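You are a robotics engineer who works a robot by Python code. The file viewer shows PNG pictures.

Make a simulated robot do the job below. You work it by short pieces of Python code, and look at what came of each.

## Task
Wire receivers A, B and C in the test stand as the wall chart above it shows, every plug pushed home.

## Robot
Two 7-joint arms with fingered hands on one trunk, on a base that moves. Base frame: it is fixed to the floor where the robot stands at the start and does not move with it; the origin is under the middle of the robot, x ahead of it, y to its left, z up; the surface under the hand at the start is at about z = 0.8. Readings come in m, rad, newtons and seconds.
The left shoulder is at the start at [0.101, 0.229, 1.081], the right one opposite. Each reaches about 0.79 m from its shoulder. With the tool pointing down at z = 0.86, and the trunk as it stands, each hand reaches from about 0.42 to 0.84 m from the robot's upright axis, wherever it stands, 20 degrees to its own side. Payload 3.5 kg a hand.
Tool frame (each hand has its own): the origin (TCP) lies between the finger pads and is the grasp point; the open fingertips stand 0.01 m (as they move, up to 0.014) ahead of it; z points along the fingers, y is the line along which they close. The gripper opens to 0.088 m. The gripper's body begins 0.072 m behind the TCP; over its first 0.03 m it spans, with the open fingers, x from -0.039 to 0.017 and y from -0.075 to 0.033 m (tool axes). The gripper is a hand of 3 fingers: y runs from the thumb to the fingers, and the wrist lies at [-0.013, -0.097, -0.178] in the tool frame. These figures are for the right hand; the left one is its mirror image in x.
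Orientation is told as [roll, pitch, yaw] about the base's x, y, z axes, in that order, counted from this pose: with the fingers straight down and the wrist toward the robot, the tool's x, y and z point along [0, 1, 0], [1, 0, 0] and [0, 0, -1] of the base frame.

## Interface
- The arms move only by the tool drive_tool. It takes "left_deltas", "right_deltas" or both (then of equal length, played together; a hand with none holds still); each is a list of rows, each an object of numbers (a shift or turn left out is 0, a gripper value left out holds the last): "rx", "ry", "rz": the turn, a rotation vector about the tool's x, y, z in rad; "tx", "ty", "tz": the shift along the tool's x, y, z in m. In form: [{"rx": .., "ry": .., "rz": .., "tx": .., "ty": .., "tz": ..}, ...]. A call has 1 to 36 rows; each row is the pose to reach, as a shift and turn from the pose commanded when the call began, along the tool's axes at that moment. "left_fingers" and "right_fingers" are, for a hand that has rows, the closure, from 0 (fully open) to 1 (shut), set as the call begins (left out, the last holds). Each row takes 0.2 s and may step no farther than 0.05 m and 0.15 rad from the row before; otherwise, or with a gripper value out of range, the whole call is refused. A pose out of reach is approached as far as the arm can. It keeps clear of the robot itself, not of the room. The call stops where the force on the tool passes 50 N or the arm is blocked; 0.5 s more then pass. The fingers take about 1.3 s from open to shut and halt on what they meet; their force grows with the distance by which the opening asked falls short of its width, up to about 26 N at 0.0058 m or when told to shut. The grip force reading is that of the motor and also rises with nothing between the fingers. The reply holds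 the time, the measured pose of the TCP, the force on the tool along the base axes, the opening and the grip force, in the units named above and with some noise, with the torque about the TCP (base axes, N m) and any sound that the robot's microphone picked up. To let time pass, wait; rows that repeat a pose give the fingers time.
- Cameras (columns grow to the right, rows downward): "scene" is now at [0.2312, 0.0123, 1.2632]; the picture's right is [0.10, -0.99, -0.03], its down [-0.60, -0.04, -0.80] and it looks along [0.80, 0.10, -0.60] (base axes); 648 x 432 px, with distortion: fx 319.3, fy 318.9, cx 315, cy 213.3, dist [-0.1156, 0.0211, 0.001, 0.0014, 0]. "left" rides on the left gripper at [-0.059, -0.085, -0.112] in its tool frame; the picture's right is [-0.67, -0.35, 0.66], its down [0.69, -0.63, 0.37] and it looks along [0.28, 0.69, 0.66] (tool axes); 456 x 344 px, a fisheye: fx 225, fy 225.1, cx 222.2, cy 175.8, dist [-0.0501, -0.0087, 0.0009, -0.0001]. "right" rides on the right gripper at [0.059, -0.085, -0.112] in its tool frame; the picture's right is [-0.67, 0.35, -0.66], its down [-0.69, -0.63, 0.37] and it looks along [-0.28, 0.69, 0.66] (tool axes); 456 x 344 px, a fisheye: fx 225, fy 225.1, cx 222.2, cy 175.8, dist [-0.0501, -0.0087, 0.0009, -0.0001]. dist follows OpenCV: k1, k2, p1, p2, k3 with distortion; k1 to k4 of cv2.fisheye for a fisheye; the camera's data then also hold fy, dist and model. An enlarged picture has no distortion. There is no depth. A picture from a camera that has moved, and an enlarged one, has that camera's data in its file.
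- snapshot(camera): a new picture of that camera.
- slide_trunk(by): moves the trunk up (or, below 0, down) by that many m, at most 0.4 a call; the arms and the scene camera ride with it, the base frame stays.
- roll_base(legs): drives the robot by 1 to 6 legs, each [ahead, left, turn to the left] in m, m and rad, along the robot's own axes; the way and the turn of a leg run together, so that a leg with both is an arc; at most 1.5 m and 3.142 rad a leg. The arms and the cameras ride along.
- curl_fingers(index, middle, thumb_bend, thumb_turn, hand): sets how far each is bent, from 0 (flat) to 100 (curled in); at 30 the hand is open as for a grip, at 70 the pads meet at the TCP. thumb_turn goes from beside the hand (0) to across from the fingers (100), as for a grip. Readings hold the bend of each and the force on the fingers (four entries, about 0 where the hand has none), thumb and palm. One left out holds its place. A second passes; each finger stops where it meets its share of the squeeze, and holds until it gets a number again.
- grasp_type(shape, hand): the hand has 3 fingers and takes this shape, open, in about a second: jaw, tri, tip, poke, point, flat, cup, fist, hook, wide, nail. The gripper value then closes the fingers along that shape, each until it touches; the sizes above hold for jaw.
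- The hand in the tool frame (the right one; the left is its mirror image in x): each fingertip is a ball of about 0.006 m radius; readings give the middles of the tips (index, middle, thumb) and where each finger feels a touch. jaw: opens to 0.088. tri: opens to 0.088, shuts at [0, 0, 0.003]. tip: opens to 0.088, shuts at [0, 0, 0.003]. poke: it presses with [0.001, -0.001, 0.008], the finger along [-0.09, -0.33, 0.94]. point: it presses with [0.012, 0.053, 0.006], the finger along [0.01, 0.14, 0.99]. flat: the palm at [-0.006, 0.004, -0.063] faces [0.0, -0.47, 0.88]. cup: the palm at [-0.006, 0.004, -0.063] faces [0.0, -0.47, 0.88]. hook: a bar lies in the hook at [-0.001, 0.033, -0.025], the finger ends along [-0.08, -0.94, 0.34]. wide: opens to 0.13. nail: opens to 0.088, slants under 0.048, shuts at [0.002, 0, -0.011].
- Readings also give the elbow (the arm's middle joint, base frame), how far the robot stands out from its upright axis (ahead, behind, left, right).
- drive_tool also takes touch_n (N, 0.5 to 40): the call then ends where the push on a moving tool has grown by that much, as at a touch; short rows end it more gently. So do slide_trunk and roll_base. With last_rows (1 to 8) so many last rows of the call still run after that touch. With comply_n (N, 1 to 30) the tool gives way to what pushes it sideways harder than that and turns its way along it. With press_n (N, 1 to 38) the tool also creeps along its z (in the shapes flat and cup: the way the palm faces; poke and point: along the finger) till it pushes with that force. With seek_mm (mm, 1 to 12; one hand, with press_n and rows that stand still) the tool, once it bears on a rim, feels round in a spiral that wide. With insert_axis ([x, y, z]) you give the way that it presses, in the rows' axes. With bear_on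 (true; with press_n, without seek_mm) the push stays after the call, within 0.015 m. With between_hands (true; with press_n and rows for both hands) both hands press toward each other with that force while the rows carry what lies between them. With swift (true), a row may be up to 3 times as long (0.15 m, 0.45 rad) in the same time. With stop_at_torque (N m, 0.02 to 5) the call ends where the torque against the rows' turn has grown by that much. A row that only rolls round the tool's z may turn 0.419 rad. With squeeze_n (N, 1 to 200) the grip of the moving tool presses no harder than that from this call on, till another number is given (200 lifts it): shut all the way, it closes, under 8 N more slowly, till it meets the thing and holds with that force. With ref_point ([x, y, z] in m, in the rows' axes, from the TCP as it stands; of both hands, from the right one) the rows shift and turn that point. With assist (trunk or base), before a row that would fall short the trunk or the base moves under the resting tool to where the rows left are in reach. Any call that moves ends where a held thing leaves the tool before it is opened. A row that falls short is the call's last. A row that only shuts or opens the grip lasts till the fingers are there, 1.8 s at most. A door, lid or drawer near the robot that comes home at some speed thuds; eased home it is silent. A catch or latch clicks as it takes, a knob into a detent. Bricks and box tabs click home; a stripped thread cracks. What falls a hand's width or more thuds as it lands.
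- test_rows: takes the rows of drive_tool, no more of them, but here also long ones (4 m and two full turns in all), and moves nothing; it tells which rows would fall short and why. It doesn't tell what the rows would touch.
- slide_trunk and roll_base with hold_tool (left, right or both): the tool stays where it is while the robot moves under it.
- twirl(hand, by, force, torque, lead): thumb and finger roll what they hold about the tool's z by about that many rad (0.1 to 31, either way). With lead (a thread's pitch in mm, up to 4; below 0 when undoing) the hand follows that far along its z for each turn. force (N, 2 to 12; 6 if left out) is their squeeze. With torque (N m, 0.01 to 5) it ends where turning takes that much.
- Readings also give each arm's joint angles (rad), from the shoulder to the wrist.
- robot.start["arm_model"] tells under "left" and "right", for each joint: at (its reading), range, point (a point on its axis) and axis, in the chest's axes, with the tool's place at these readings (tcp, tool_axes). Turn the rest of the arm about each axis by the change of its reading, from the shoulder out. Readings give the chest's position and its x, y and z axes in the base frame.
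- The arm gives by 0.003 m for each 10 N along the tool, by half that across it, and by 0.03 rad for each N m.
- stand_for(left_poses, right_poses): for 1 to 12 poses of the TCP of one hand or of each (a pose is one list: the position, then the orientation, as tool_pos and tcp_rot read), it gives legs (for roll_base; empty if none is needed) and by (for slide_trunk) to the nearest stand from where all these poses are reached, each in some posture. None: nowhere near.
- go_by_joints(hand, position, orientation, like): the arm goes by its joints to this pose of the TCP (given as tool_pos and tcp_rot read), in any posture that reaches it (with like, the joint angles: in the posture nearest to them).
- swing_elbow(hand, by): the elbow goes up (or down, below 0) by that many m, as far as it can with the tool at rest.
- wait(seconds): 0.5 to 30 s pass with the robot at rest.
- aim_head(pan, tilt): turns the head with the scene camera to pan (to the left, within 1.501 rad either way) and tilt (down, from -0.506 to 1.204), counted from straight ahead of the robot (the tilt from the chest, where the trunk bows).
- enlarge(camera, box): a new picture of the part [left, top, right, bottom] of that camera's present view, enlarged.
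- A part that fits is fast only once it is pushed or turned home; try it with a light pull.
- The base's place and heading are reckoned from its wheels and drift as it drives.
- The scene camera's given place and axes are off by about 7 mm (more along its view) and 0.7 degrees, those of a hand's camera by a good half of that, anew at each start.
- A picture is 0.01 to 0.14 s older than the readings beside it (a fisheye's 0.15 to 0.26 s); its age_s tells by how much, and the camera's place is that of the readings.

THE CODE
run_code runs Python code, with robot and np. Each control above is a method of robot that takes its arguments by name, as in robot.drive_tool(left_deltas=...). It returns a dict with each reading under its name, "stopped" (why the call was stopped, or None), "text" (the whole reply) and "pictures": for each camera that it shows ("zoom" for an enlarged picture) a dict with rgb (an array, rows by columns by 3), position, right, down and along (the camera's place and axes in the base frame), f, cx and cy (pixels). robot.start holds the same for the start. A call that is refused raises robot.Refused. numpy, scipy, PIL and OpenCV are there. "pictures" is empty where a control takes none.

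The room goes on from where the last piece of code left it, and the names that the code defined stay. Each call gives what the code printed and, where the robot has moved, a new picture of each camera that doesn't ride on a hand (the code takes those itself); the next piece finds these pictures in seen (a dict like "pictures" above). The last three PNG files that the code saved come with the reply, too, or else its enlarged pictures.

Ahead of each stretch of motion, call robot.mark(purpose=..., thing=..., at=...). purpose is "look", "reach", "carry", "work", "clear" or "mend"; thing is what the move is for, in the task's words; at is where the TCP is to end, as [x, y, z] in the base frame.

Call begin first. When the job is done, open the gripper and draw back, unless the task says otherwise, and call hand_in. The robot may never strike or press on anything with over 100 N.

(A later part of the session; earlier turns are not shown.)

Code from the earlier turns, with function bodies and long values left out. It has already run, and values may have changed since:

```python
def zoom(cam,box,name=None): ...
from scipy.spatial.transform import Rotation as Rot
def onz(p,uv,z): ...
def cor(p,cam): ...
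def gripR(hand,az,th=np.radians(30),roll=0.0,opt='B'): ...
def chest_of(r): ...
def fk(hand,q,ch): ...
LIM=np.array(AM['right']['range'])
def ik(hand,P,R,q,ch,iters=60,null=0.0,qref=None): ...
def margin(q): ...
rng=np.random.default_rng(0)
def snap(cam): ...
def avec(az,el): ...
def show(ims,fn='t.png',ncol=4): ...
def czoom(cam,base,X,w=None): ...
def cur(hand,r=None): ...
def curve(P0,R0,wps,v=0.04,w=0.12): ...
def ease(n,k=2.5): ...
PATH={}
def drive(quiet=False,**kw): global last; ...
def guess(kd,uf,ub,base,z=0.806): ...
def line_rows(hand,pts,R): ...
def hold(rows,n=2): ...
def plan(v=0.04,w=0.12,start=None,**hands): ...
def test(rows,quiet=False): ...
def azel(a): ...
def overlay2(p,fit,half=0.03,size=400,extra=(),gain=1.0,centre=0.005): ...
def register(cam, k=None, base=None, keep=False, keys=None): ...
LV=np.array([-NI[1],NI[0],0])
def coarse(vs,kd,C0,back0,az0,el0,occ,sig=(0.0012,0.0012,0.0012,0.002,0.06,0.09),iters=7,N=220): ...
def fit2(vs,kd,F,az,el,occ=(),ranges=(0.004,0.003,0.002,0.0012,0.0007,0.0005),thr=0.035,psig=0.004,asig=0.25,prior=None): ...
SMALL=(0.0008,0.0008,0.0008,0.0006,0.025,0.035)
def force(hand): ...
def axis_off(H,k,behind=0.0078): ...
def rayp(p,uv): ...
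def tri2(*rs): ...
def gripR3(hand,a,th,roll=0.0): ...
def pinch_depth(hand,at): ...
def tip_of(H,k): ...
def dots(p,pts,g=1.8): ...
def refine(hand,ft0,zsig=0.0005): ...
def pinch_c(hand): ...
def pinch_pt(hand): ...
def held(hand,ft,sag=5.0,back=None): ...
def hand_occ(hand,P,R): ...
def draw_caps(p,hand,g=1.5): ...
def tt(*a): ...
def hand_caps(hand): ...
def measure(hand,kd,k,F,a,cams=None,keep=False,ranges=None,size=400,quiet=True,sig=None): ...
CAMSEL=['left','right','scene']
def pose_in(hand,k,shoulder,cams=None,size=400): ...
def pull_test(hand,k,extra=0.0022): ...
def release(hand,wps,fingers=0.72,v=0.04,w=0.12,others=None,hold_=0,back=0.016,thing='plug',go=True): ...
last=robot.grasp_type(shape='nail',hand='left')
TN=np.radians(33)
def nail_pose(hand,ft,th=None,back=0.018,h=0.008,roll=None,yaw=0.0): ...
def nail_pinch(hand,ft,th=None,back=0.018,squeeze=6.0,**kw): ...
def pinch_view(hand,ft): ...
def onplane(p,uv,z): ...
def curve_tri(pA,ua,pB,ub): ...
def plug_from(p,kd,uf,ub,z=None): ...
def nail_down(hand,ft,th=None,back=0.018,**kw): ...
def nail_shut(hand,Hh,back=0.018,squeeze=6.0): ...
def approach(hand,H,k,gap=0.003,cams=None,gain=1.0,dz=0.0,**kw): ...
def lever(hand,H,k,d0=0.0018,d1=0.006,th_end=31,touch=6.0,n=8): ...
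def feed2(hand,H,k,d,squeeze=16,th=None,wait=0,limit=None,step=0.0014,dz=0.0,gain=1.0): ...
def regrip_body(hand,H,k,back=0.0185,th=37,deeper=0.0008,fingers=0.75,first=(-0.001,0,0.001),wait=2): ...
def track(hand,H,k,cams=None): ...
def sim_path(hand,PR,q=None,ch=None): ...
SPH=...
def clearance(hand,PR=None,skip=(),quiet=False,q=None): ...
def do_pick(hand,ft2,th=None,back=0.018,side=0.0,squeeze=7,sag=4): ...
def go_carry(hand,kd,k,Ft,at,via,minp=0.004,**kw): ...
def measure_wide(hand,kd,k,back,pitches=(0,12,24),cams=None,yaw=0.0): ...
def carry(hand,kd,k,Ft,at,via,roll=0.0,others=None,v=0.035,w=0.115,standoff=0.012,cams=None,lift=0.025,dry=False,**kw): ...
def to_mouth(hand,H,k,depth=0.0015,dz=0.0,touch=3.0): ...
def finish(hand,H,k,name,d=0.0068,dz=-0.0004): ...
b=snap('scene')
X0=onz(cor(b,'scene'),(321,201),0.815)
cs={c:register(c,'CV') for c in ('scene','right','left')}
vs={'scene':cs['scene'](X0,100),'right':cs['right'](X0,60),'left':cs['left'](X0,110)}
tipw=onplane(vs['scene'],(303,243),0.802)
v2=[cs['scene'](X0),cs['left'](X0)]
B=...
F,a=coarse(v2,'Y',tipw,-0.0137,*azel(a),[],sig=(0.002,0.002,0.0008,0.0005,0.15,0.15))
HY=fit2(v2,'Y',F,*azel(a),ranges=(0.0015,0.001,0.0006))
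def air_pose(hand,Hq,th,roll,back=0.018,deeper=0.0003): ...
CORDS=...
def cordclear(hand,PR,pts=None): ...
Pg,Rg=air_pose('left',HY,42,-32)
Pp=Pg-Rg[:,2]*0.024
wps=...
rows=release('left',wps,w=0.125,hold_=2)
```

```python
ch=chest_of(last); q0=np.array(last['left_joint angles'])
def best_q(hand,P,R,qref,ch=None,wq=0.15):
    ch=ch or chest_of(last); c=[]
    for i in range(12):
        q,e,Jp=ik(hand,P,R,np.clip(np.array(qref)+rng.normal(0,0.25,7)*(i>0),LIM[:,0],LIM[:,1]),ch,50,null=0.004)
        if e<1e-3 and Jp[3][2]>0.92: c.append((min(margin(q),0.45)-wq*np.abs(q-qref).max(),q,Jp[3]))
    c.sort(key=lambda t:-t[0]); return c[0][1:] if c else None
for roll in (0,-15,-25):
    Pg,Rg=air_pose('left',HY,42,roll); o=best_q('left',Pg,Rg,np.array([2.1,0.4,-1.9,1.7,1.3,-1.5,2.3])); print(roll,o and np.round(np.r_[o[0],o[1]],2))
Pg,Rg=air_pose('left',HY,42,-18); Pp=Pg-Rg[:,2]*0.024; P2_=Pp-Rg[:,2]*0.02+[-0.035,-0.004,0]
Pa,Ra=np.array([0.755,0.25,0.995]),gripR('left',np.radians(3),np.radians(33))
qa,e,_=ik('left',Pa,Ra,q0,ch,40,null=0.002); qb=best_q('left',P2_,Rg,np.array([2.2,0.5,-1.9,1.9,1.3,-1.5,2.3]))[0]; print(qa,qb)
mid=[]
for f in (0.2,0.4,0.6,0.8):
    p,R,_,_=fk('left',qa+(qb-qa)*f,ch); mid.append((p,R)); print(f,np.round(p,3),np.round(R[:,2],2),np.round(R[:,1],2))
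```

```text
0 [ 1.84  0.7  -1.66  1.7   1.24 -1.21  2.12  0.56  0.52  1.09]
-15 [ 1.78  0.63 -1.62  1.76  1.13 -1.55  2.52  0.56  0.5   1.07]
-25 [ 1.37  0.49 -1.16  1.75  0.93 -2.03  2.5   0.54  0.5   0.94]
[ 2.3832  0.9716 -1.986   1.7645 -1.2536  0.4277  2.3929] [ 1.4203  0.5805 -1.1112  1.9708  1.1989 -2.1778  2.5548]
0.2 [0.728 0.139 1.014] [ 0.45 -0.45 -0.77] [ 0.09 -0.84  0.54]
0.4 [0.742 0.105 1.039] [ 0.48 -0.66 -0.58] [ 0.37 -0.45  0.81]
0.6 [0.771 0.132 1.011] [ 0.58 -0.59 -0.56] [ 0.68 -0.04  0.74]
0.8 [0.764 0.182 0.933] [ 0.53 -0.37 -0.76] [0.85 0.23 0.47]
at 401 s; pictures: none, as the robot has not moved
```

```python
Pg,Rg=air_pose('left',HY,42,-18); Pp=Pg-Rg[:,2]*0.024
wps=[(np.array([0.745,0.245,0.995]),gripR('left',np.radians(8),np.radians(42))),(np.array([0.695,0.235,0.955]),gripR('left',np.radians(45),np.radians(35))),(Pp-Rg[:,2]*0.022+[-0.028,-0.003,0],Rot.from_rotvec([0,0,-0.12]).as_matrix()@Rg),(Pp,Rg)]
rows=release('left',wps,w=0.115,hold_=2); ok=test(rows); c=clearance('left',skip=('AL',)); print(cordclear('left',[x[4:] for x in PATH['left']])); print(np.round(sim_path('left',PATH['left'])[::2],2))
if ok:
    robot.mark(purpose='reach',thing='yellow plug for SELECTOR 1',at=Pp.tolist())
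    r=drive(**rows,left_fingers=0.73); print(r['left_fingertips'])
    v=snap('left'); pl=czoom('left',v,HY['F']-HY['a']*0.012,45); vr=register('right','CV'); pr=vr(HY['F']-HY['a']*0.012)
    H2=fit2([pl],'Y',HY['F'],HY['az'],HY['el'],ranges=(0.004,0.003,0.002,0.001,0.0006),psig=0.0015,asig=0.02); print((H2['F']-HY['F'])*1e3,np.degrees([H2['az'],H2['el']]),H2['n'],H2['inl'])
    show([overlay2(pl,HY,size=400,centre=0.012),overlay2(pl,H2,size=400,centre=0.012),overlay2(pr,HY,size=400,centre=0.012)])
```

```text
{'left_deltas': 27} every row is in reach
left clear {'table': (0.039, 22, 8), 'panel': (0.016, 0, 7), 'plug': (0.03, 22, (7, 'CL'))} ik err 0.1 q end [ 2.12  0.58 -1.97  1.81  1.22 -1.36  2.74]
(-0.002, 18, 1, 2)
[[ 2.16  0.81 -1.76  1.26 -1.05  0.79  1.9   0.    0.53  0.52  1.19]
 [ 2.44  0.91 -2.08  1.74 -1.36  0.33  2.58  0.01  0.49  0.53  1.25]
 [ 2.84  0.64 -2.53  2.01  0.16 -0.27  1.79  0.01  0.43  0.44  1.33]
 [ 2.92  0.49 -2.54  2.06  0.58 -0.38  1.77  0.03  0.42  0.39  1.34]
 [ 2.95  0.36 -2.54  2.03  0.97 -0.43  1.73  0.05  0.41  0.35  1.33]
 [ 2.9   0.32 -2.48  1.99  1.28 -0.56  1.71  0.06  0.42  0.34  1.32]
 [ 2.76  0.44 -2.36  1.99  1.31 -0.78  1.89  0.07  0.46  0.38  1.31]
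 [ 2.61  0.56 -2.24  2.02  1.25 -0.94  2.12  0.03  0.49  0.42  1.28]
 [ 2.48  0.63 -2.16  2.05  1.16 -1.06  2.36  0.01  0.51  0.45  1.25]
 [ 2.35  0.67 -2.09  2.05  1.11 -1.17  2.59  0.01  0.52  0.47  1.22]
 [ 2.22  0.64 -2.02  1.97  1.17 -1.29  2.75  0.02  0.54  0.47  1.19]
 [ 2.12  0.58 -1.97  1.81  1.22 -1.36  2.74  0.02  0.55  0.46  1.16]]
t=407.1 stopped=None
 L P[0.7489, 0.2298, 0.8371] rot[-0.207, -0.189, 0.335] F[0.1, 0.0, -0.5] w=0.0242 g=0.0 q[2.2, 0.55, -2.06, 1.81, 1.24, -1.28, 2.78] el[0.55, 0.45, 1.17]
 R P[0.825, 0.0277, 1.0314] rot[-0.87, -0.005, 1.748] F[0.0, -0.2, 0.3] w=0.0244 g=0.1 q[1.34, 1.22, -0.62, 1.63, -1.67, 1.11, 1.49] el[0.5, -0.24, 1.05]
 left_mean force: [0.2, -0.01, 0.27] | right_mean force: [0.14, 0.11, 0.43] | left joints allow a turn about the tool's z of: [4.712, -0.524]
[[-0.0021, 0.0176, -0.0094], [0.0065, -0.003, -0.0404], [-0.0019, -0.0187, -0.0111]]
[-0.3483 -1.166   0.6961] [ 93.0899 -52.7713] [52] 0.8846153846153846
at 407 s; pictures: scene, t.png
```

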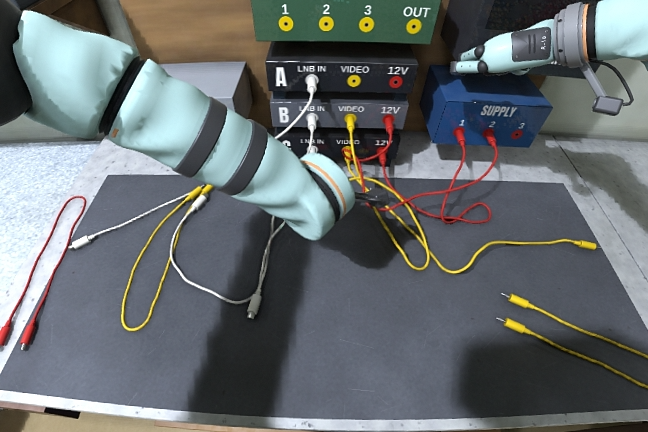

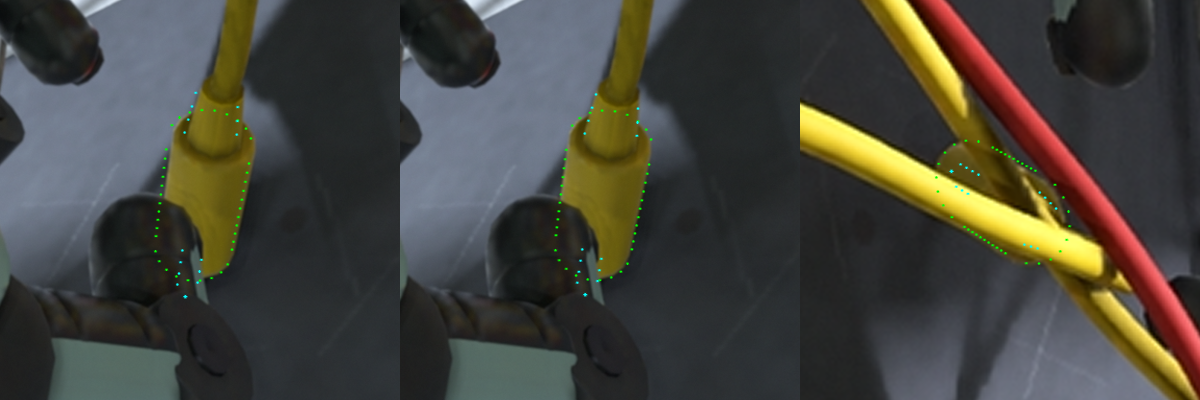

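```python
def air_down(hand,Hq,Rg,back=0.018,deeper=0.0006):
    P0,R0=cur(hand); c=pinch_c(hand)+[0,0,-deeper]; c[0]=0.0025*(1 if hand=='right' else -1); Pg=Hq['F']-Hq['a']*back-Rg@c
    fn,_=curve(P0,R0,[(Pg-Rg[:,2]*0.011,Rg),(Pg,Rg)]); Ps,Rs=fn(ease(6,1.6)[0])
    rows={hand+'_deltas':line_rows(hand,list(Ps)+[Ps[-1]]*2,list(Rs)+[Rs[-1]]*2)}
    if not test(rows,quiet=True): return None
    r=drive(quiet=True,**rows); P,R=cur(hand); print('err tool',np.round(Rg.T@(P-Pg)*1e3,1),r['stopped'],r[hand+'_finger forces'])
    v=snap(hand); pl=czoom(hand,v,Hq['F']-Hq['a']*0.012,45)
    H3=fit2([pl],Hq['kd'],Hq['F'],Hq['az'],Hq['el'],occ=hand_occ(hand,P,R)[:2],ranges=(0.003,0.002,0.001,0.0006),psig=0.001,asig=0.02)
    d=pinch_pt(hand)-H3['F']; H3['back']=-d@H3['a']; H3['off']=R.T@(d+H3['a']*H3['back'])
    print('plug moved',np.round((H3['F']-Hq['F'])*1e3,1),'back %.1f'%(H3['back']*1e3),'pinch off axis (tool)',np.round(H3['off']*1e3,1),H3['n'],round(H3['inl'],2))
    H3['im']=overlay2(pl,H3,size=400,centre=0.012,extra=[pinch_pt(hand)]); return H3
H3=air_down('left',H2,Rg); show([H3['im']])
```

```text
err tool [ 0.8  0.6 -1.6] None [0.0, 0.0, 0.0, 0.0, 0.0, 0.1]
plug moved [ 1.3 -0.  -0.5] back 18.0 pinch off axis (tool) [ 1.9 -0.6 -2.2] [51] 0.94
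at 409 s; pictures: scene, t.png
```

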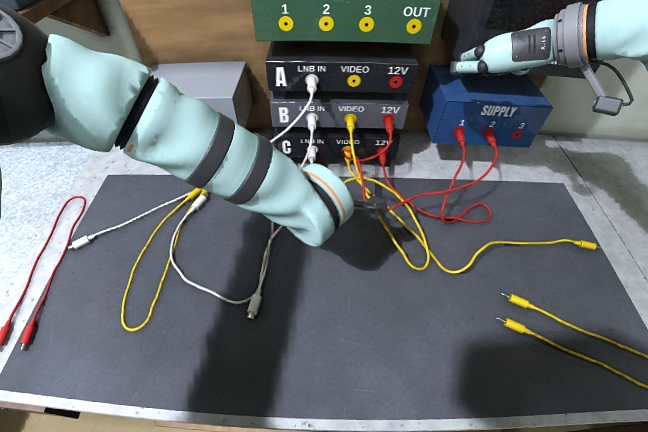

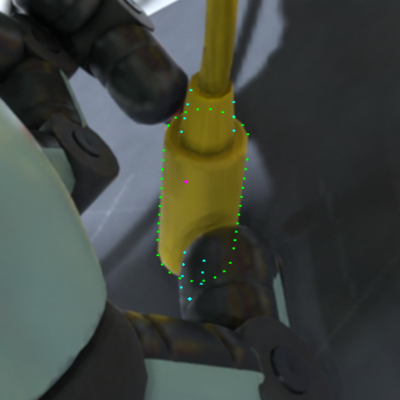

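```python
P0,R0=cur('left'); d=R0@(-H3['off']*1.2+np.array([0,0,0.0003]))
r=drive(quiet=True,left_deltas=line_rows('left',[P0+d*0.6,P0+d],R0)); print(np.round(R0.T@(cur('left')[0]-P0-d)*1e3,1))
P1,R1=cur('left'); e=P0+d-P1
r=drive(quiet=True,left_deltas=line_rows('left',[P1+e*0.7]*6,R1),left_fingers=1.0,squeeze_n=15)
at=R1.T@H3['a']; print(np.round(R0.T@(cur('left')[0]-P0-d)*1e3,1),r['left_finger forces'],r['left_fingertips'],r.get('left_touch'),pinch_depth('left',at),r['left_contact_force'])
P,R=cur('left'); v=snap('left'); pl=czoom('left',v,H3['F']-H3['a']*0.012,45)
H4=fit2([pl],'Y',H3['F'],H3['az'],H3['el'],occ=hand_occ('left',P,R)[:2],ranges=(0.003,0.002,0.001,0.0006),psig=0.001,asig=0.05)
dd=pinch_pt('left')-H4['F']; print('back',-dd@H4['a']*1e3,np.round(R.T@(dd-H4['a']*(dd@H4['a']))*1e3,1),R.T@H4['a']); show([overlay2(pl,H4,size=400,centre=0.012,extra=[pinch_pt('left')])])
```

```text
[-0.  -0.8  0.7]
[-1.1  0.5 -0.8] [5.7, 0.0, 0.0, 0.1, 5.5, 0.1] [[-0.0029, 0.0076, -0.0099], [0.0068, -0.0034, -0.048], [-0.0013, -0.0118, -0.0118]] [[-0.0016, 0.003, -0.0111], None, [-0.0008, -0.0072, -0.0131]] [-21.0, -16.0] [0.4, -0.4, 0.2]
back 20.577083687599018 [-1.3  0.7  1.5] [0.7583 0.0329 0.6511]
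at 412 s; pictures: scene, t.png
```

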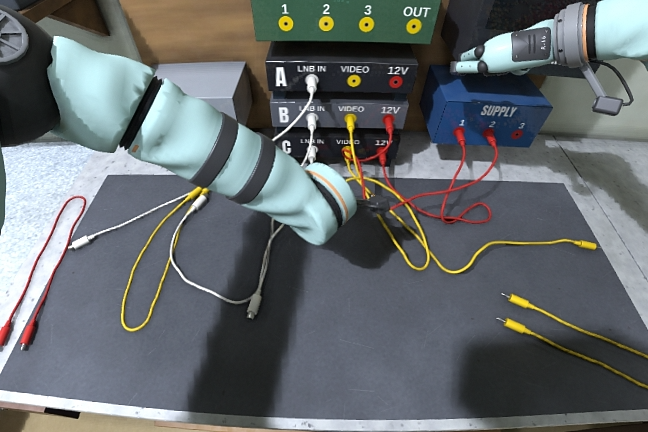

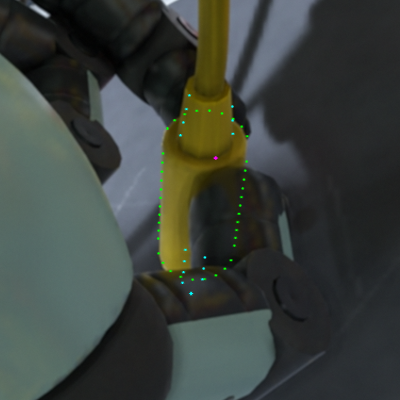

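```python
Ft,at=held('left',H4,sag=8)
P0,R0=cur('left')
Pm,Rm=np.array([0.735,0.265,1.015]),gripR('left',np.radians(14),np.radians(33))
wps=[(P0+[-0.018,-0.003,0.025],R0),(np.array([0.705,0.232,0.91]),gripR('left',np.radians(70),np.radians(12),np.radians(-6))),(Pm,Rm)]
rows=hold(plan(v=0.03,w=0.11,left=wps),2); ok=test(rows); clearance('left'); print(cordclear('left',PATH['left']))
if ok:
    robot.mark(purpose='carry',thing='yellow plug for SELECTOR 1',at=Pm.tolist())
    r=drive(**rows); print(r['left_fingertips'],r['left_finger forces'],pinch_depth('left',at))
    vr=snap('right'); pr=czoom('right',vr,np.array([0.74,0.17,0.9]),150); p1=zoom('scene',[280,100,490,260]); show([p1['rgb'],pr['rgb'],pinch_view('left',H4)])
```

```text
pinch 20.6 mm behind the shoulder, tilt 33
{'left_deltas': 22} every row is in reach
left clear {'table': (0.026, 0, 8), 'panel': (0.068, 0, 1), 'plug': (0.031, 0, (7, 'CL'))} ik err 0.0 q end [ 2.17  1.08 -1.58  1.9   1.68 -0.84  0.13]
(0.008, 0, 1, 2)
t=416.3 stopped=None
 L P[0.7356, 0.2656, 1.015] rot[0.58, 0.0, -1.325] F[-0.1, -0.4, -0.3] w=0.0058 g=6.9 q[2.42, 1.05, -1.9, 1.9, 1.72, -0.61, 0.09] el[0.47, 0.57, 1.25]
 R P[0.8254, 0.0279, 1.0311] rot[-0.867, -0.004, 1.748] F[-0.2, -0.8, 0.1] w=0.0244 g=0.1 q[1.34, 1.22, -0.62, 1.63, -1.67, 1.11, 1.49] el[0.5, -0.25, 1.05]
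 left_mean force: [0.16, 0.05, 0.38] | left_touch: [[-0.0032, 0.0027, -0.012], -, [-0.0014, -0.0083, -0.0126]] | right_mean force: [0.06, 0.24, 0.18] | left joints allow a turn about the tool's z of: [4.363, 0.0]
[[-0.003, 0.0066, -0.0095], [0.0067, -0.002, -0.0494], [-0.0013, -0.0118, -0.0118]] [4.7, 0.0, 0.0, 0.0, 4.4, 0.0] [-27.0, -10.0]
at 417 s; pictures: scene, t.png
```

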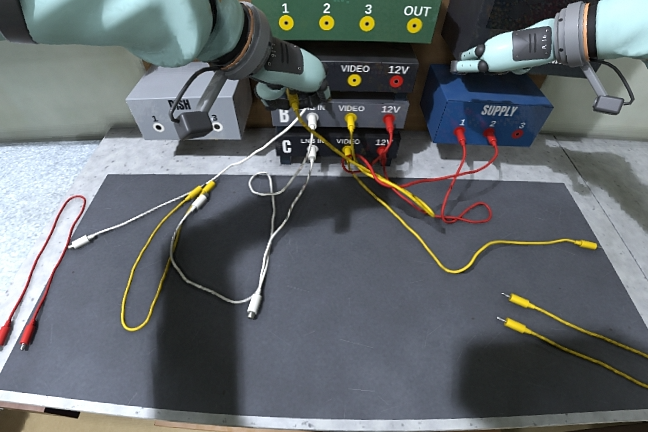

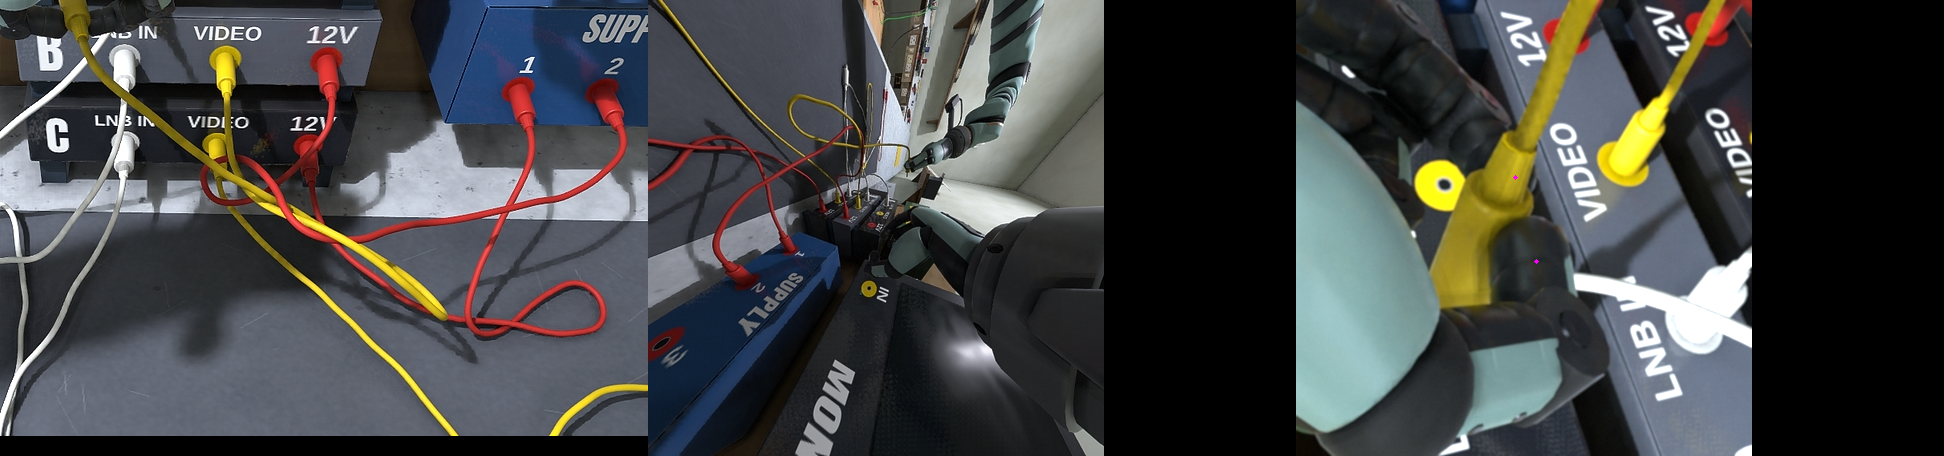

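```python
H=go_carry('left','Y','S1',Ft,at,[],lift=0,v=0.025)
```

```text
{'left_deltas': 9} every row is in reach
left clear {'table': (0.227, 0, 8), 'panel': (0.039, 6, 8), 'plug': (0.077, 6, (7, 'AL'))} ik err 0.0 q end [ 2.16  0.99 -1.54  1.41  2.32 -0.94 -0.68]
t=420.9 stopped=stopped in row 9 (left hand): the held thing left the tool; the commanded pose is now the measured one
 L P[0.8121, 0.2842, 1.0679] rot[0.569, -0.001, -1.514] F[0.8, 0.4, 0.4] w=0.0000 g=15.2 q[2.21, 0.99, -1.6, 1.42, 2.36, -0.9, -0.7] el[0.5, 0.57, 1.21]
 R P[0.8254, 0.028, 1.0311] rot[-0.868, -0.004, 1.745] F[0.1, 1.0, -0.1] w=0.0244 g=0.1 q[1.34, 1.22, -0.62, 1.63, -1.67, 1.11, 1.49] el[0.5, -0.25, 1.05]
 left_mean force: [1.31, -0.1, 0.46] | left_touch: [-, [0.0053, -0.0047, -0.0285], -] | right_mean force: [-0.46, -0.26, 0.07] | left joints allow a turn about the tool's z of: [1.396, -0.349] | stopped in row 9 (left hand): the held thing left the tool; the commanded pose is now the measured one
[[-0.0038, 0.0011, -0.0105], [0.0067, -0.002, -0.0494], [-0.0024, -0.0062, -0.0124]] [0.0, 0.5, 0.0, 0.1, 0.0, 0.0]
at 421 s; pictures: scene
```

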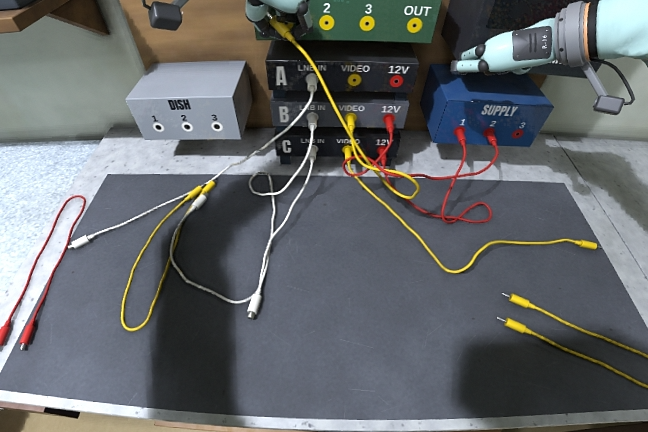

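```python
X=pinch_pt('left'); cs={c:register(c,'S1') for c in ('left','right','scene')}
vs={'left':cs['left'](X+[0,0,0.005],90),'right':cs['right'](X,38),'scene':cs['scene'](X,70)}
show([np.clip(v_['rgb']*1.6,0,255).astype(np.uint8) for v_ in vs.values()])
```

```text
at 421 s; pictures: t.png
```

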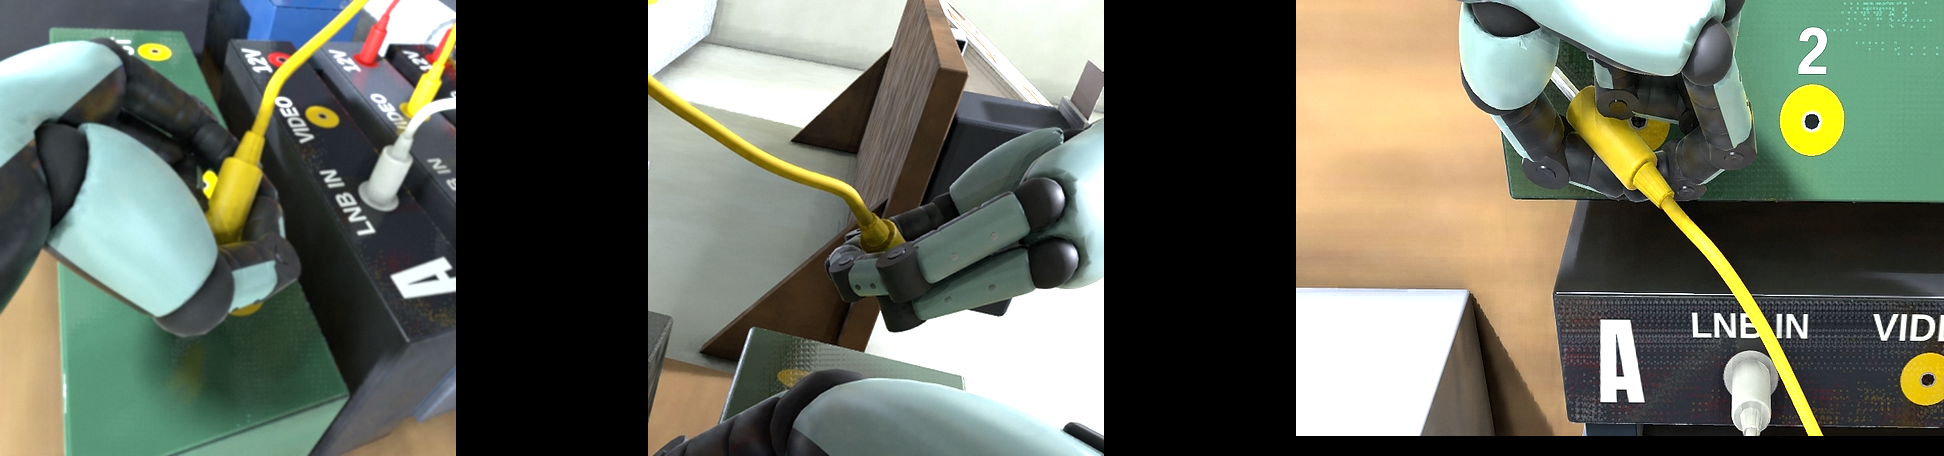

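```python
Re=gripR('left',np.radians(68),TN,np.radians(-2)); Pe=np.array([0.665,0.368,0.8135])-Re@np.array([-0.003,-0.003,-0.011])
wps=[(np.array([0.745,0.305,1.045]),gripR('left',np.radians(18),TN)),(np.array([0.69,0.345,0.94]),gripR('left',np.radians(45),TN)),(Pe+[0,0,0.03],Re),(Pe,Re)]
rows=hold(plan(v=0.025,w=0.08,left=wps),2); ok=test(rows); clearance('left'); print(cordclear('left',PATH['left']))
if ok:
    robot.mark(purpose='mend',thing='yellow plug for SELECTOR 1, set it down to grip anew',at=Pe.tolist())
    r=drive(**rows); print(r['left_fingertips'],r['left_finger forces'])
    X=pinch_pt('left'); v=snap('left'); vr=snap('right'); show([np.clip(czoom('left',v,X,110)['rgb']*1.4,0,255).astype(np.uint8),czoom('right',vr,X,60)['rgb']])
```

```text
{'left_deltas': 20} every row is in reach
left clear {'table': (0.01, 17, 8), 'panel': (0.046, 0, 7), 'plug': (0.077, 0, (7, 'AL'))} ik err 0.0 q end [ 1.98  0.89 -2.    2.2   1.08 -1.62  1.93]
(0.063, 16, 1, 4)
t=425.1 stopped=None
 L P[0.6729, 0.3737, 0.8053] rot[0.577, -0.035, -0.383] F[-0.3, 0.1, 0.8] w=0.0000 g=15.0 q[2.14, 0.81, -2.18, 2.21, 1.07, -1.51, 2.03] el[0.53, 0.53, 1.17]
 R P[0.8253, 0.0279, 1.0312] rot[-0.868, -0.004, 1.745] F[0.3, -0.1, -0.2] w=0.0244 g=0.0 q[1.34, 1.22, -0.62, 1.63, -1.67, 1.11, 1.49] el[0.5, -0.25, 1.05]
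 left_mean force: [0.31, -0.08, -0.21] | right_mean force: [-0.29, -0.3, 0.18] | left joints allow a turn about the tool's z of: [0.873, -0.698] | heard: thud
[[-0.0038, 0.0011, -0.0105], [0.0067, -0.002, -0.0494], [-0.0024, -0.0062, -0.0124]] [0.1, 0.1, 0.1, 0.0, 0.1, 0.0]
at 425 s; pictures: scene, t.png
```

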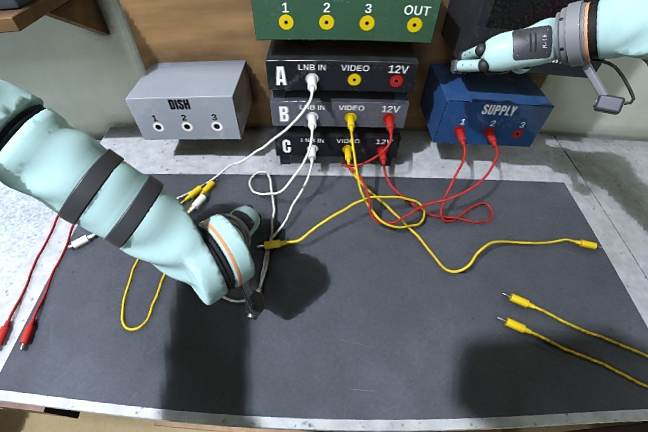

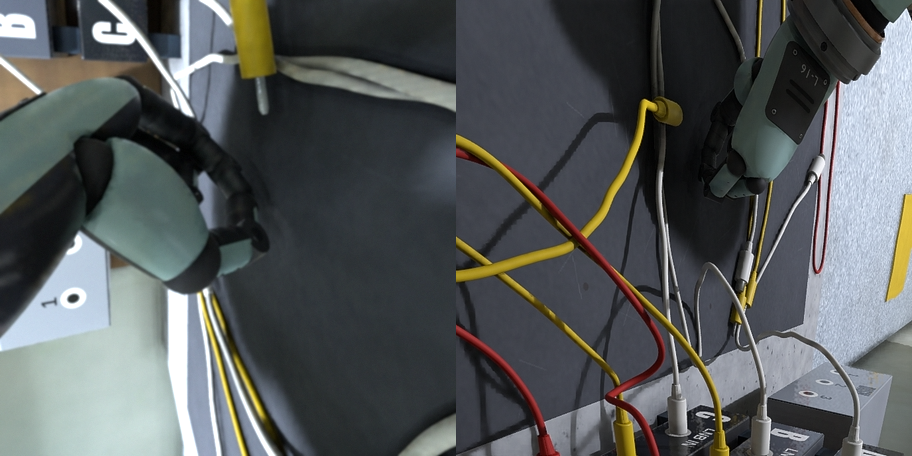

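```python
b=snap('scene'); bc=cor(b,'scene')
F0,az=guess('Y',(264,245),(279,243),b,0.815); print(F0,np.degrees(az))
vsn=czoom('scene',b,F0); vr=register('right','CL')(F0-avec(az,0)*0.012); v=snap('left'); vl=czoom('left',v,F0-avec(az,0)*0.012,70)
F,a=coarse([vsn,vr],'Y',F0,0.0,az,0.0,[],sig=(0.004,0.003,0.005,0.0005,0.15,0.2),iters=9,N=300)
HY=fit2([vsn,vr],'Y',F,*azel(a),ranges=(0.0015,0.001,0.0006)); print(HY['F'],np.degrees([HY['az'],HY['el']]),HY['n'],HY['inl'])
show([overlay2(v_,HY,size=420,centre=0.012,half=0.04) for v_ in (vsn,vr,vl)])
```

```text
[0.6543 0.3157 0.815 ] 103.76764290726264
[0.6543 0.3142 0.8137] [98.0914 -7.6869] [78, 56] 0.8208955223880597
at 425 s; pictures: t.png
```

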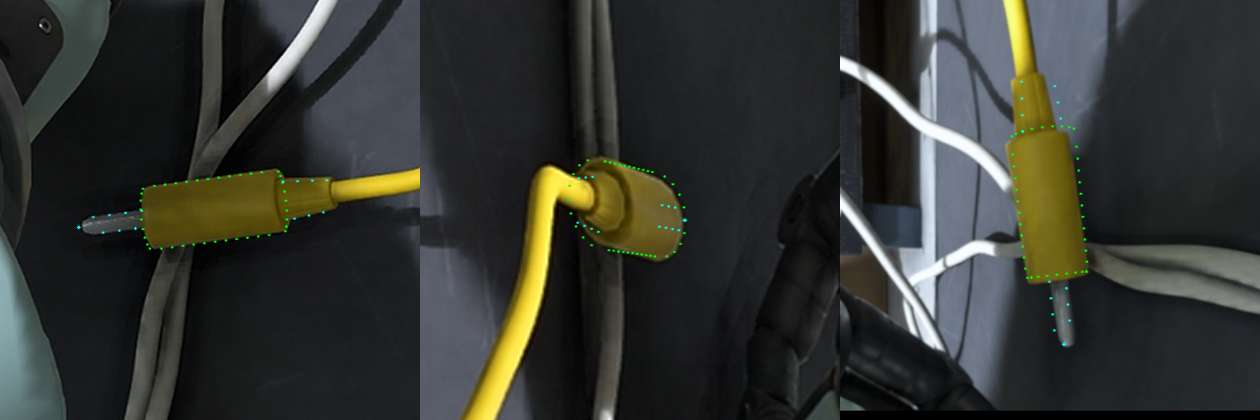

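```python
HY=fit2([vsn,vr,vl],'Y',HY['F'],HY['az'],HY['el'],ranges=(0.002,0.0015,0.001,0.0006)); print(HY['F'],np.degrees([HY['az'],HY['el']]),HY['n'],HY['inl'])
Pg,Rg=air_pose('left',HY,41,-2,deeper=0); Pp=Pg+[0,0,0.022]; P0,R0=cur('left')
rows=hold(plan(v=0.025,w=0.1,left=[(P0+[-0.004,-0.02,0.03],gripR('left',np.radians(78),TN)),(Pp,Rg)]),2)
def air_look(hand,Hq,other=True,psig=0.002):
    P,R=cur(hand); X=Hq['F']-Hq['a']*0.012; oh='right' if hand=='left' else 'left'
    vs=[czoom(hand,snap(hand),X,45)]+([czoom(oh,snap(oh),X)] if other else [])
    H3=fit2(vs,Hq['kd'],Hq['F'],Hq['az'],Hq['el'],occ=hand_occ(hand,P,R),ranges=(0.003,0.002,0.001,0.0006),psig=psig,asig=0.04)
    d=pinch_pt(hand)-H3['F']; H3['back']=-d@H3['a']; H3['off']=R.T@(d+H3['a']*H3['back']); at=R.T@H3['a']; dn=np.array([-np.sign(at[0])*at[2],0,abs(at[0])])
    H3['deep']=H3['off']@dn
    print('plug moved',np.round((H3['F']-Hq['F'])*1e3,1),'back %.1f deep %.1f lat %.1f'%(H3['back']*1e3,H3['deep']*1e3,H3['off'][1]*1e3),np.round(np.degrees([H3['az'],H3['el']]),1),H3['n'],round(H3['inl'],2))
    H3['ims']=[overlay2(p,H3,size=400,centre=0.012,extra=[P+R@np.array(t) for t in np.array(last[hand+'_fingertips'])[[0,2]]]) for p in vs]; return H3
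if test(rows):
    robot.mark(purpose='mend',thing='fallen yellow plug for SELECTOR 1',at=Pp.tolist())
    r=drive(**rows,left_fingers=0.74); print(r['left_fingertips'])
    H2=air_look('left',HY); show(H2['ims'])
```

```text
[0.6546 0.3152 0.8132] [ 97.413 -10.831] [72, 57, 83] 0.75
{'left_deltas': 10} every row is in reach
t=427.1 stopped=None
 L P[0.6562, 0.3054, 0.8306] rot[0.53, -0.032, 0.136] F[-0.2, -0.2, -1.3] w=0.0229 g=0.0 q[2.3, 0.44, -2.1, 1.92, 1.8, -1.67, 2.37] el[0.54, 0.41, 1.2]
 R P[0.8254, 0.0277, 1.031] rot[-0.867, -0.006, 1.75] F[-0.4, 0.3, 0.1] w=0.0244 g=0.0 q[1.33, 1.22, -0.62, 1.63, -1.67, 1.1, 1.49] el[0.5, -0.25, 1.05]
 left_mean force: [0.07, 0.21, -0.1] | right_mean force: [-0.18, 0.03, -0.22] | left joints allow a turn about the tool's z of: [2.618, -0.349]
[[-0.0021, 0.0167, -0.0104], [0.0069, -0.003, -0.039], [-0.0021, -0.0181, -0.0114]]
plug moved [ 0.1 -2.8  1.7] back 18.5 deep -21.1 lat 0.4 [ 97.  -10.5] [65, 51] 0.88
at 427 s; pictures: scene, t.png
```

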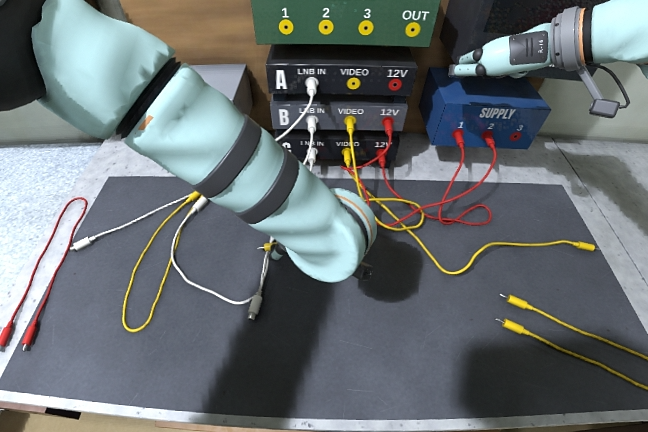

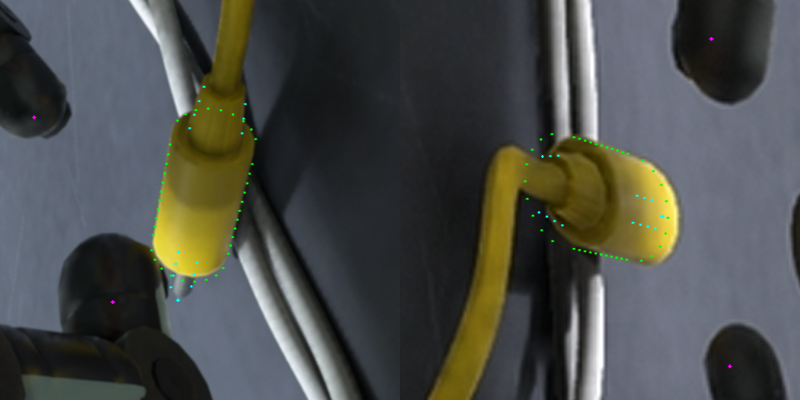

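```python
P0,R0=cur('left'); c=pinch_c('left'); Pg=H2['F']-H2['a']*0.0175-R0@c
fn,_=curve(P0,R0,[(Pg+[0,0,0.011],R0),(Pg,R0)]); Ps,Rs=fn(ease(6,1.6)[0])
r=drive(quiet=True,left_deltas=line_rows('left',list(Ps)+[Ps[-1]]*2,R0),touch_n=3); print(np.round((cur('left')[0]-Pg)*1e3,1),r['stopped'],r['left_finger forces'],r.get('left_touch'))
H3=air_look('left',H2,psig=0.001); H3b=air_look('left',H2,other=False,psig=0.0005); show(H3['ims']+H3b['ims'])
```

```text
[ 0.2 -2.3  1.1] None [0.1, 0.1, 0.0, 0.1, 0.1, 0.0] None
plug moved [-0.4 -0.4 -1.2] back 19.8 deep -1.7 lat 0.2 [ 97.6 -11.1] [45, 50] 0.82
plug moved [-0.1 -0.2 -1.3] back 20.0 deep -1.8 lat -0.1 [ 97.5 -11. ] [46] 0.91
at 429 s; pictures: scene, t.png
```

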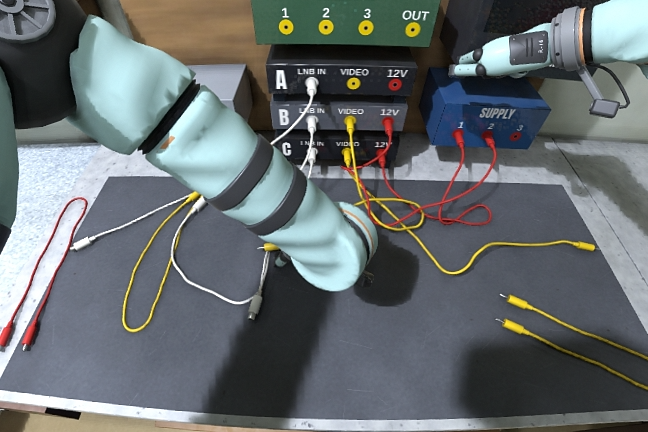

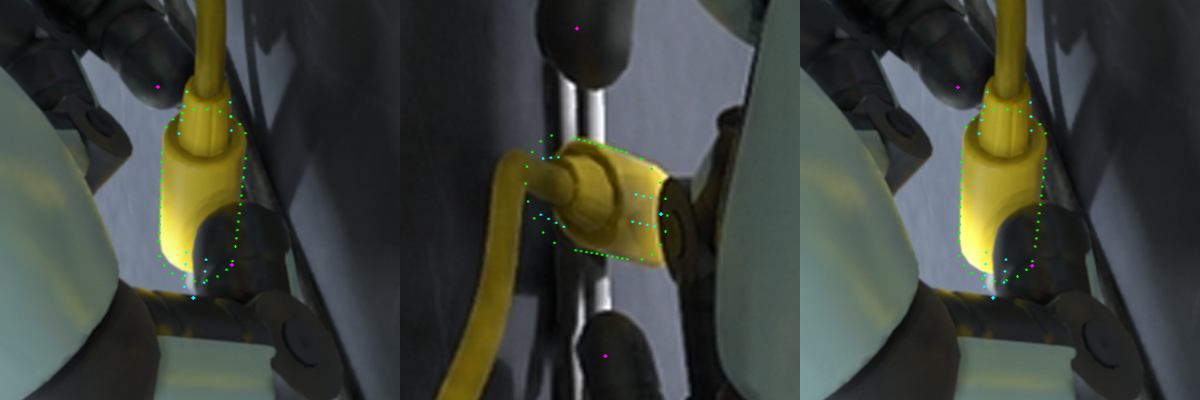

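```python
P1,R1=cur('left'); d=H3['a']*0.0015+[0,0,-0.0003]
r=drive(quiet=True,left_deltas=line_rows('left',[P1+d]*6,R1),left_fingers=1.0,squeeze_n=8)
at=R1.T@H3['a']; print(np.round((cur('left')[0]-P1)*1e3,1),r['left_finger forces'],r['left_fingertips'],r.get('left_touch'),pinch_depth('left',at),r['left_contact_force'])
H4=air_look('left',H3,psig=0.001); show(H4['ims'])
```

```text
[ 0.1  1.7 -2. ] [6.6, 0.0, 0.0, 0.0, 6.5, 0.0] [[-0.0034, 0.007, -0.01], [0.007, -0.0032, -0.0447], [-0.0023, -0.0133, -0.0121]] [[-0.0022, 0.0027, -0.009], None, [-0.0021, -0.0078, -0.0108]] [-1.0, 9.0] [-1.0, 0.2, 0.3]
plug moved [-1.9  1.  -0.6] back 19.7 deep -0.0 lat -0.7 [ 99.  -10.9] [32, 17] 0.94
at 431 s; pictures: scene, t.png
```

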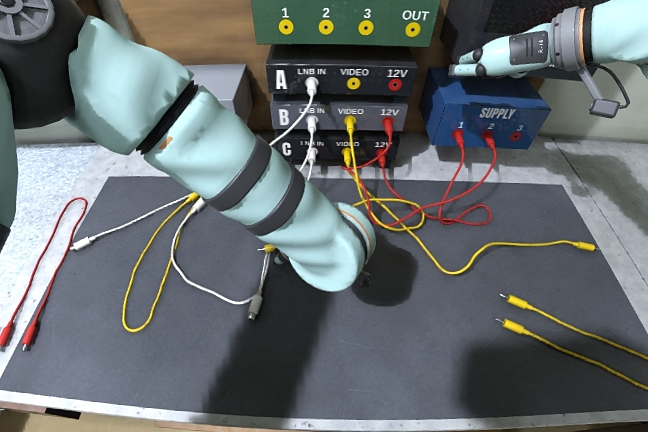

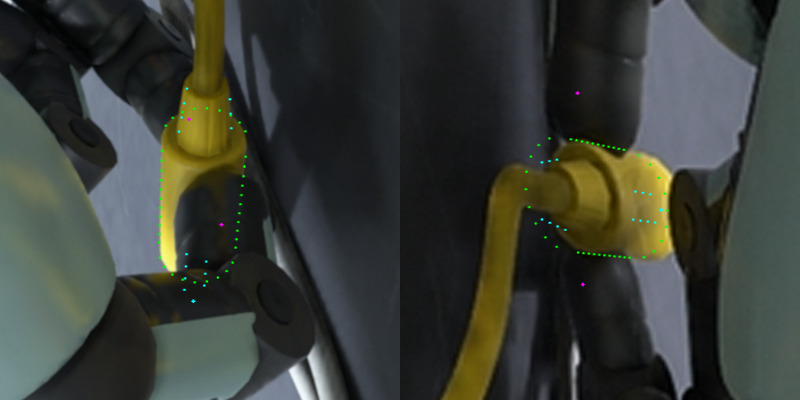

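```python
Ft,at=held('left',H4,sag=8)
via=[(np.array([0.675,0.305,0.91]),gripR('left',np.radians(68),TN)),(np.array([0.72,0.288,1.025]),gripR('left',np.radians(22),TN))]
H=go_carry('left','Y','S1',Ft,at,via,lift=0.025,v=0.035,w=0.115)
```

```text
pinch 19.7 mm behind the shoulder, tilt 33
{'left_deltas': 21} every row is in reach
left clear {'table': (0.027, 0, 8), 'panel': (0.038, 18, 8), 'plug': (0.077, 18, (7, 'AL'))} ik err 0.0 q end [ 2.03  0.97 -1.34  1.41  2.19 -1.04 -0.6 ]
t=434.9 stopped=None
 L P[0.8099, 0.2845, 1.0686] rot[0.579, 0.001, -1.518] F[-1.0, -0.3, 0.5] w=0.0058 g=8.0 q[2.1, 0.99, -1.44, 1.42, 2.24, -0.98, -0.62] el[0.51, 0.57, 1.19]
 R P[0.8253, 0.0281, 1.0313] rot[-0.868, -0.003, 1.745] F[0.3, -0.5, 0.1] w=0.0244 g=0.1 q[1.33, 1.22, -0.62, 1.63, -1.67, 1.1, 1.49] el[0.49, -0.25, 1.06]
 left_mean force: [0.16, -0.25, -0.65] | left_touch: [[-0.0028, 0.0041, -0.0095], -, [-0.0027, -0.0079, -0.0111]] | right_mean force: [-0.09, -0.46, -0.09] | left joints allow a turn about the tool's z of: [1.396, -0.349]
[[-0.0034, 0.007, -0.01], [0.0068, -0.0021, -0.0489], [-0.0022, -0.0123, -0.0125]] [6.9, 0.0, 0.0, 0.0, 6.6, 0.1]
shoulder [-25.46  -0.62   1.42] tip [-11.82   0.51   1.93] yaw,pitch [4.8 2.1] [30, 39, 20] 0.88 sd [0.09 0.06 0.04] [0.3 0.2]
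  back 21.1 depth angles [2.0, 18.0]
at 435 s; pictures: scene, t.png
```

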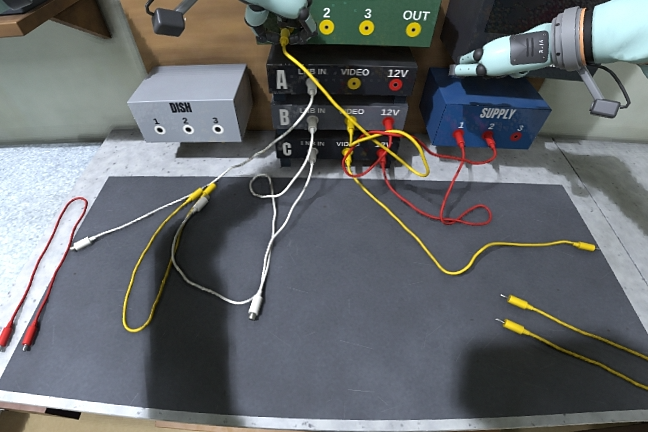

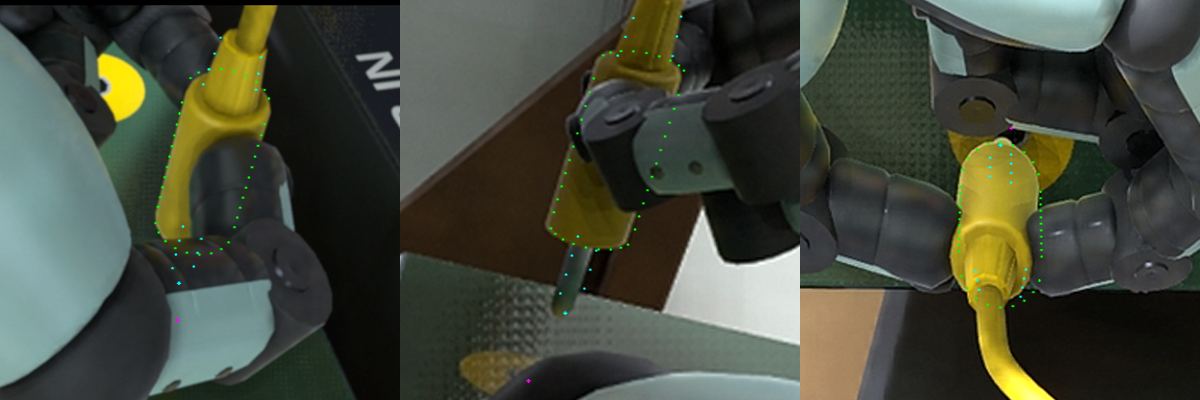

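```python
H=measure_wide('left','Y','S1',0.020,pitches=(2,4),yaw=np.radians(-3)); show(H['ims'])
```

```text
shoulder [-25.3   -0.85   1.15] tip [-11.6   -0.43   1.12] yaw,pitch [ 1.7 -0.1] [29, 39, 23] 0.79 sd [0.08 0.05 0.03] [0.2 0.1]
  back 21.3 depth angles [2.0, 18.0]
at 435 s; pictures: t.png
```

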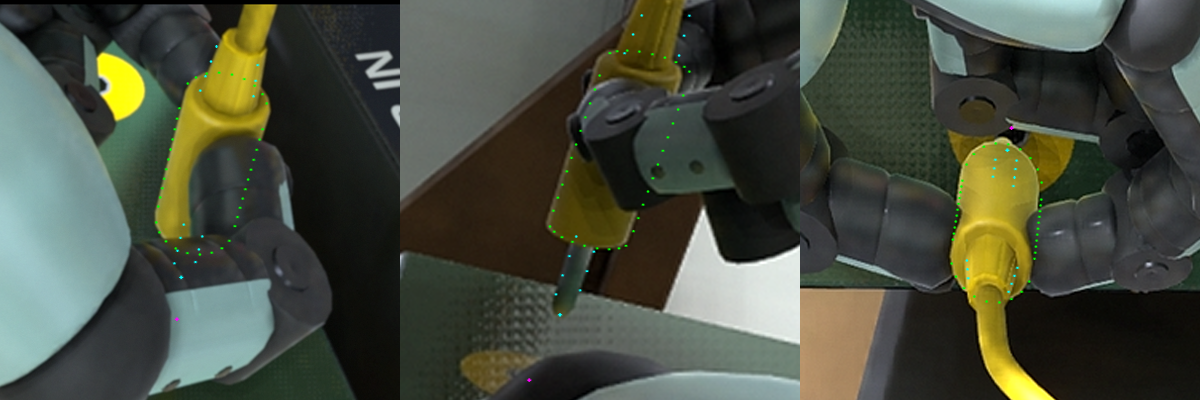

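```python
print([register(c,'S1').info for c in CAMSEL])
CAMSEL=['right','scene']
H=measure_wide('left','Y','S1',0.020,pitches=(0,4),yaw=np.radians(-1)); show(H['ims'])
```

```text
['left[AV SO AR] d=[-1.4  0.4  0.3] res=0.5', 'right[AV AR] d=[ 0.5 -1.1 -1.6] res=0.2', 'scene[S2 S3 AV SO AR] d=[0.  0.2 0.2] res=0.1']
shoulder [-24.88   0.11   1.04] tip [-11.2    0.79   1.32] yaw,pitch [2.8 1.1] [44, 22] 0.83 sd [0.09 0.05 0.04] [0.3 0.1]
  back 21.7 depth angles [2.0, 18.0]
at 435 s; pictures: t.png
```

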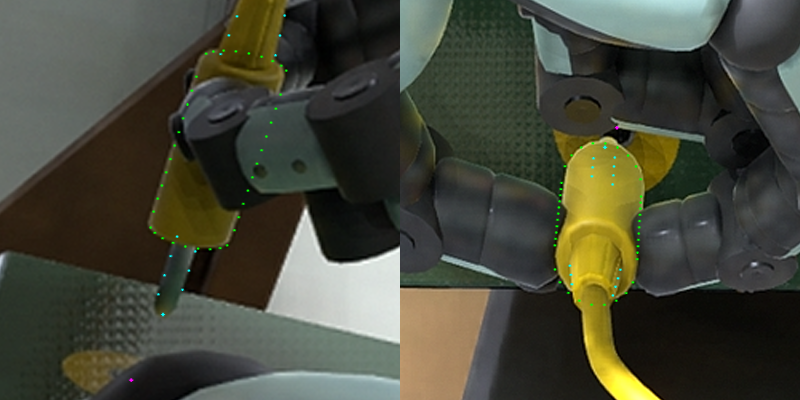

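```python
CAMSEL=['left','right','scene']
Hm=dict(H,F=H['F']-LV*0.0003)
H=approach('left',Hm,'S1',gap=0.003,gain=0.2,cams=['right','scene']); ims=H['ims']
H_=measure('left','Y','S1',H['F'],H['a'],sig=SMALL); show(ims+H_['ims'],ncol=5)
```

```text
approach err [ 1.6 -0.3  0.3] None [ 2.08  0.96 -1.43  1.37  2.26 -1.   -0.66] [6.7, 0.0, 0.0, 0.1, 6.5, 0.1]
shoulder [-16.66   0.26   0.31] tip [-2.99  1.04  0.54] yaw,pitch [3.3 1. ] [47, 20] 0.79 sd [0.09 0.07 0.04] [0.2 0.1]
  back 20.3 depth angles [-6.0, 10.0]
shoulder [-16.88  -0.42   0.7 ] tip [-3.19  0.14  1.02] yaw,pitch [2.3 1.4] [31, 44, 20] 0.81 sd [0.08 0.09 0.05] [0.3 0.2]
at 436 s; pictures: scene, t.png
```

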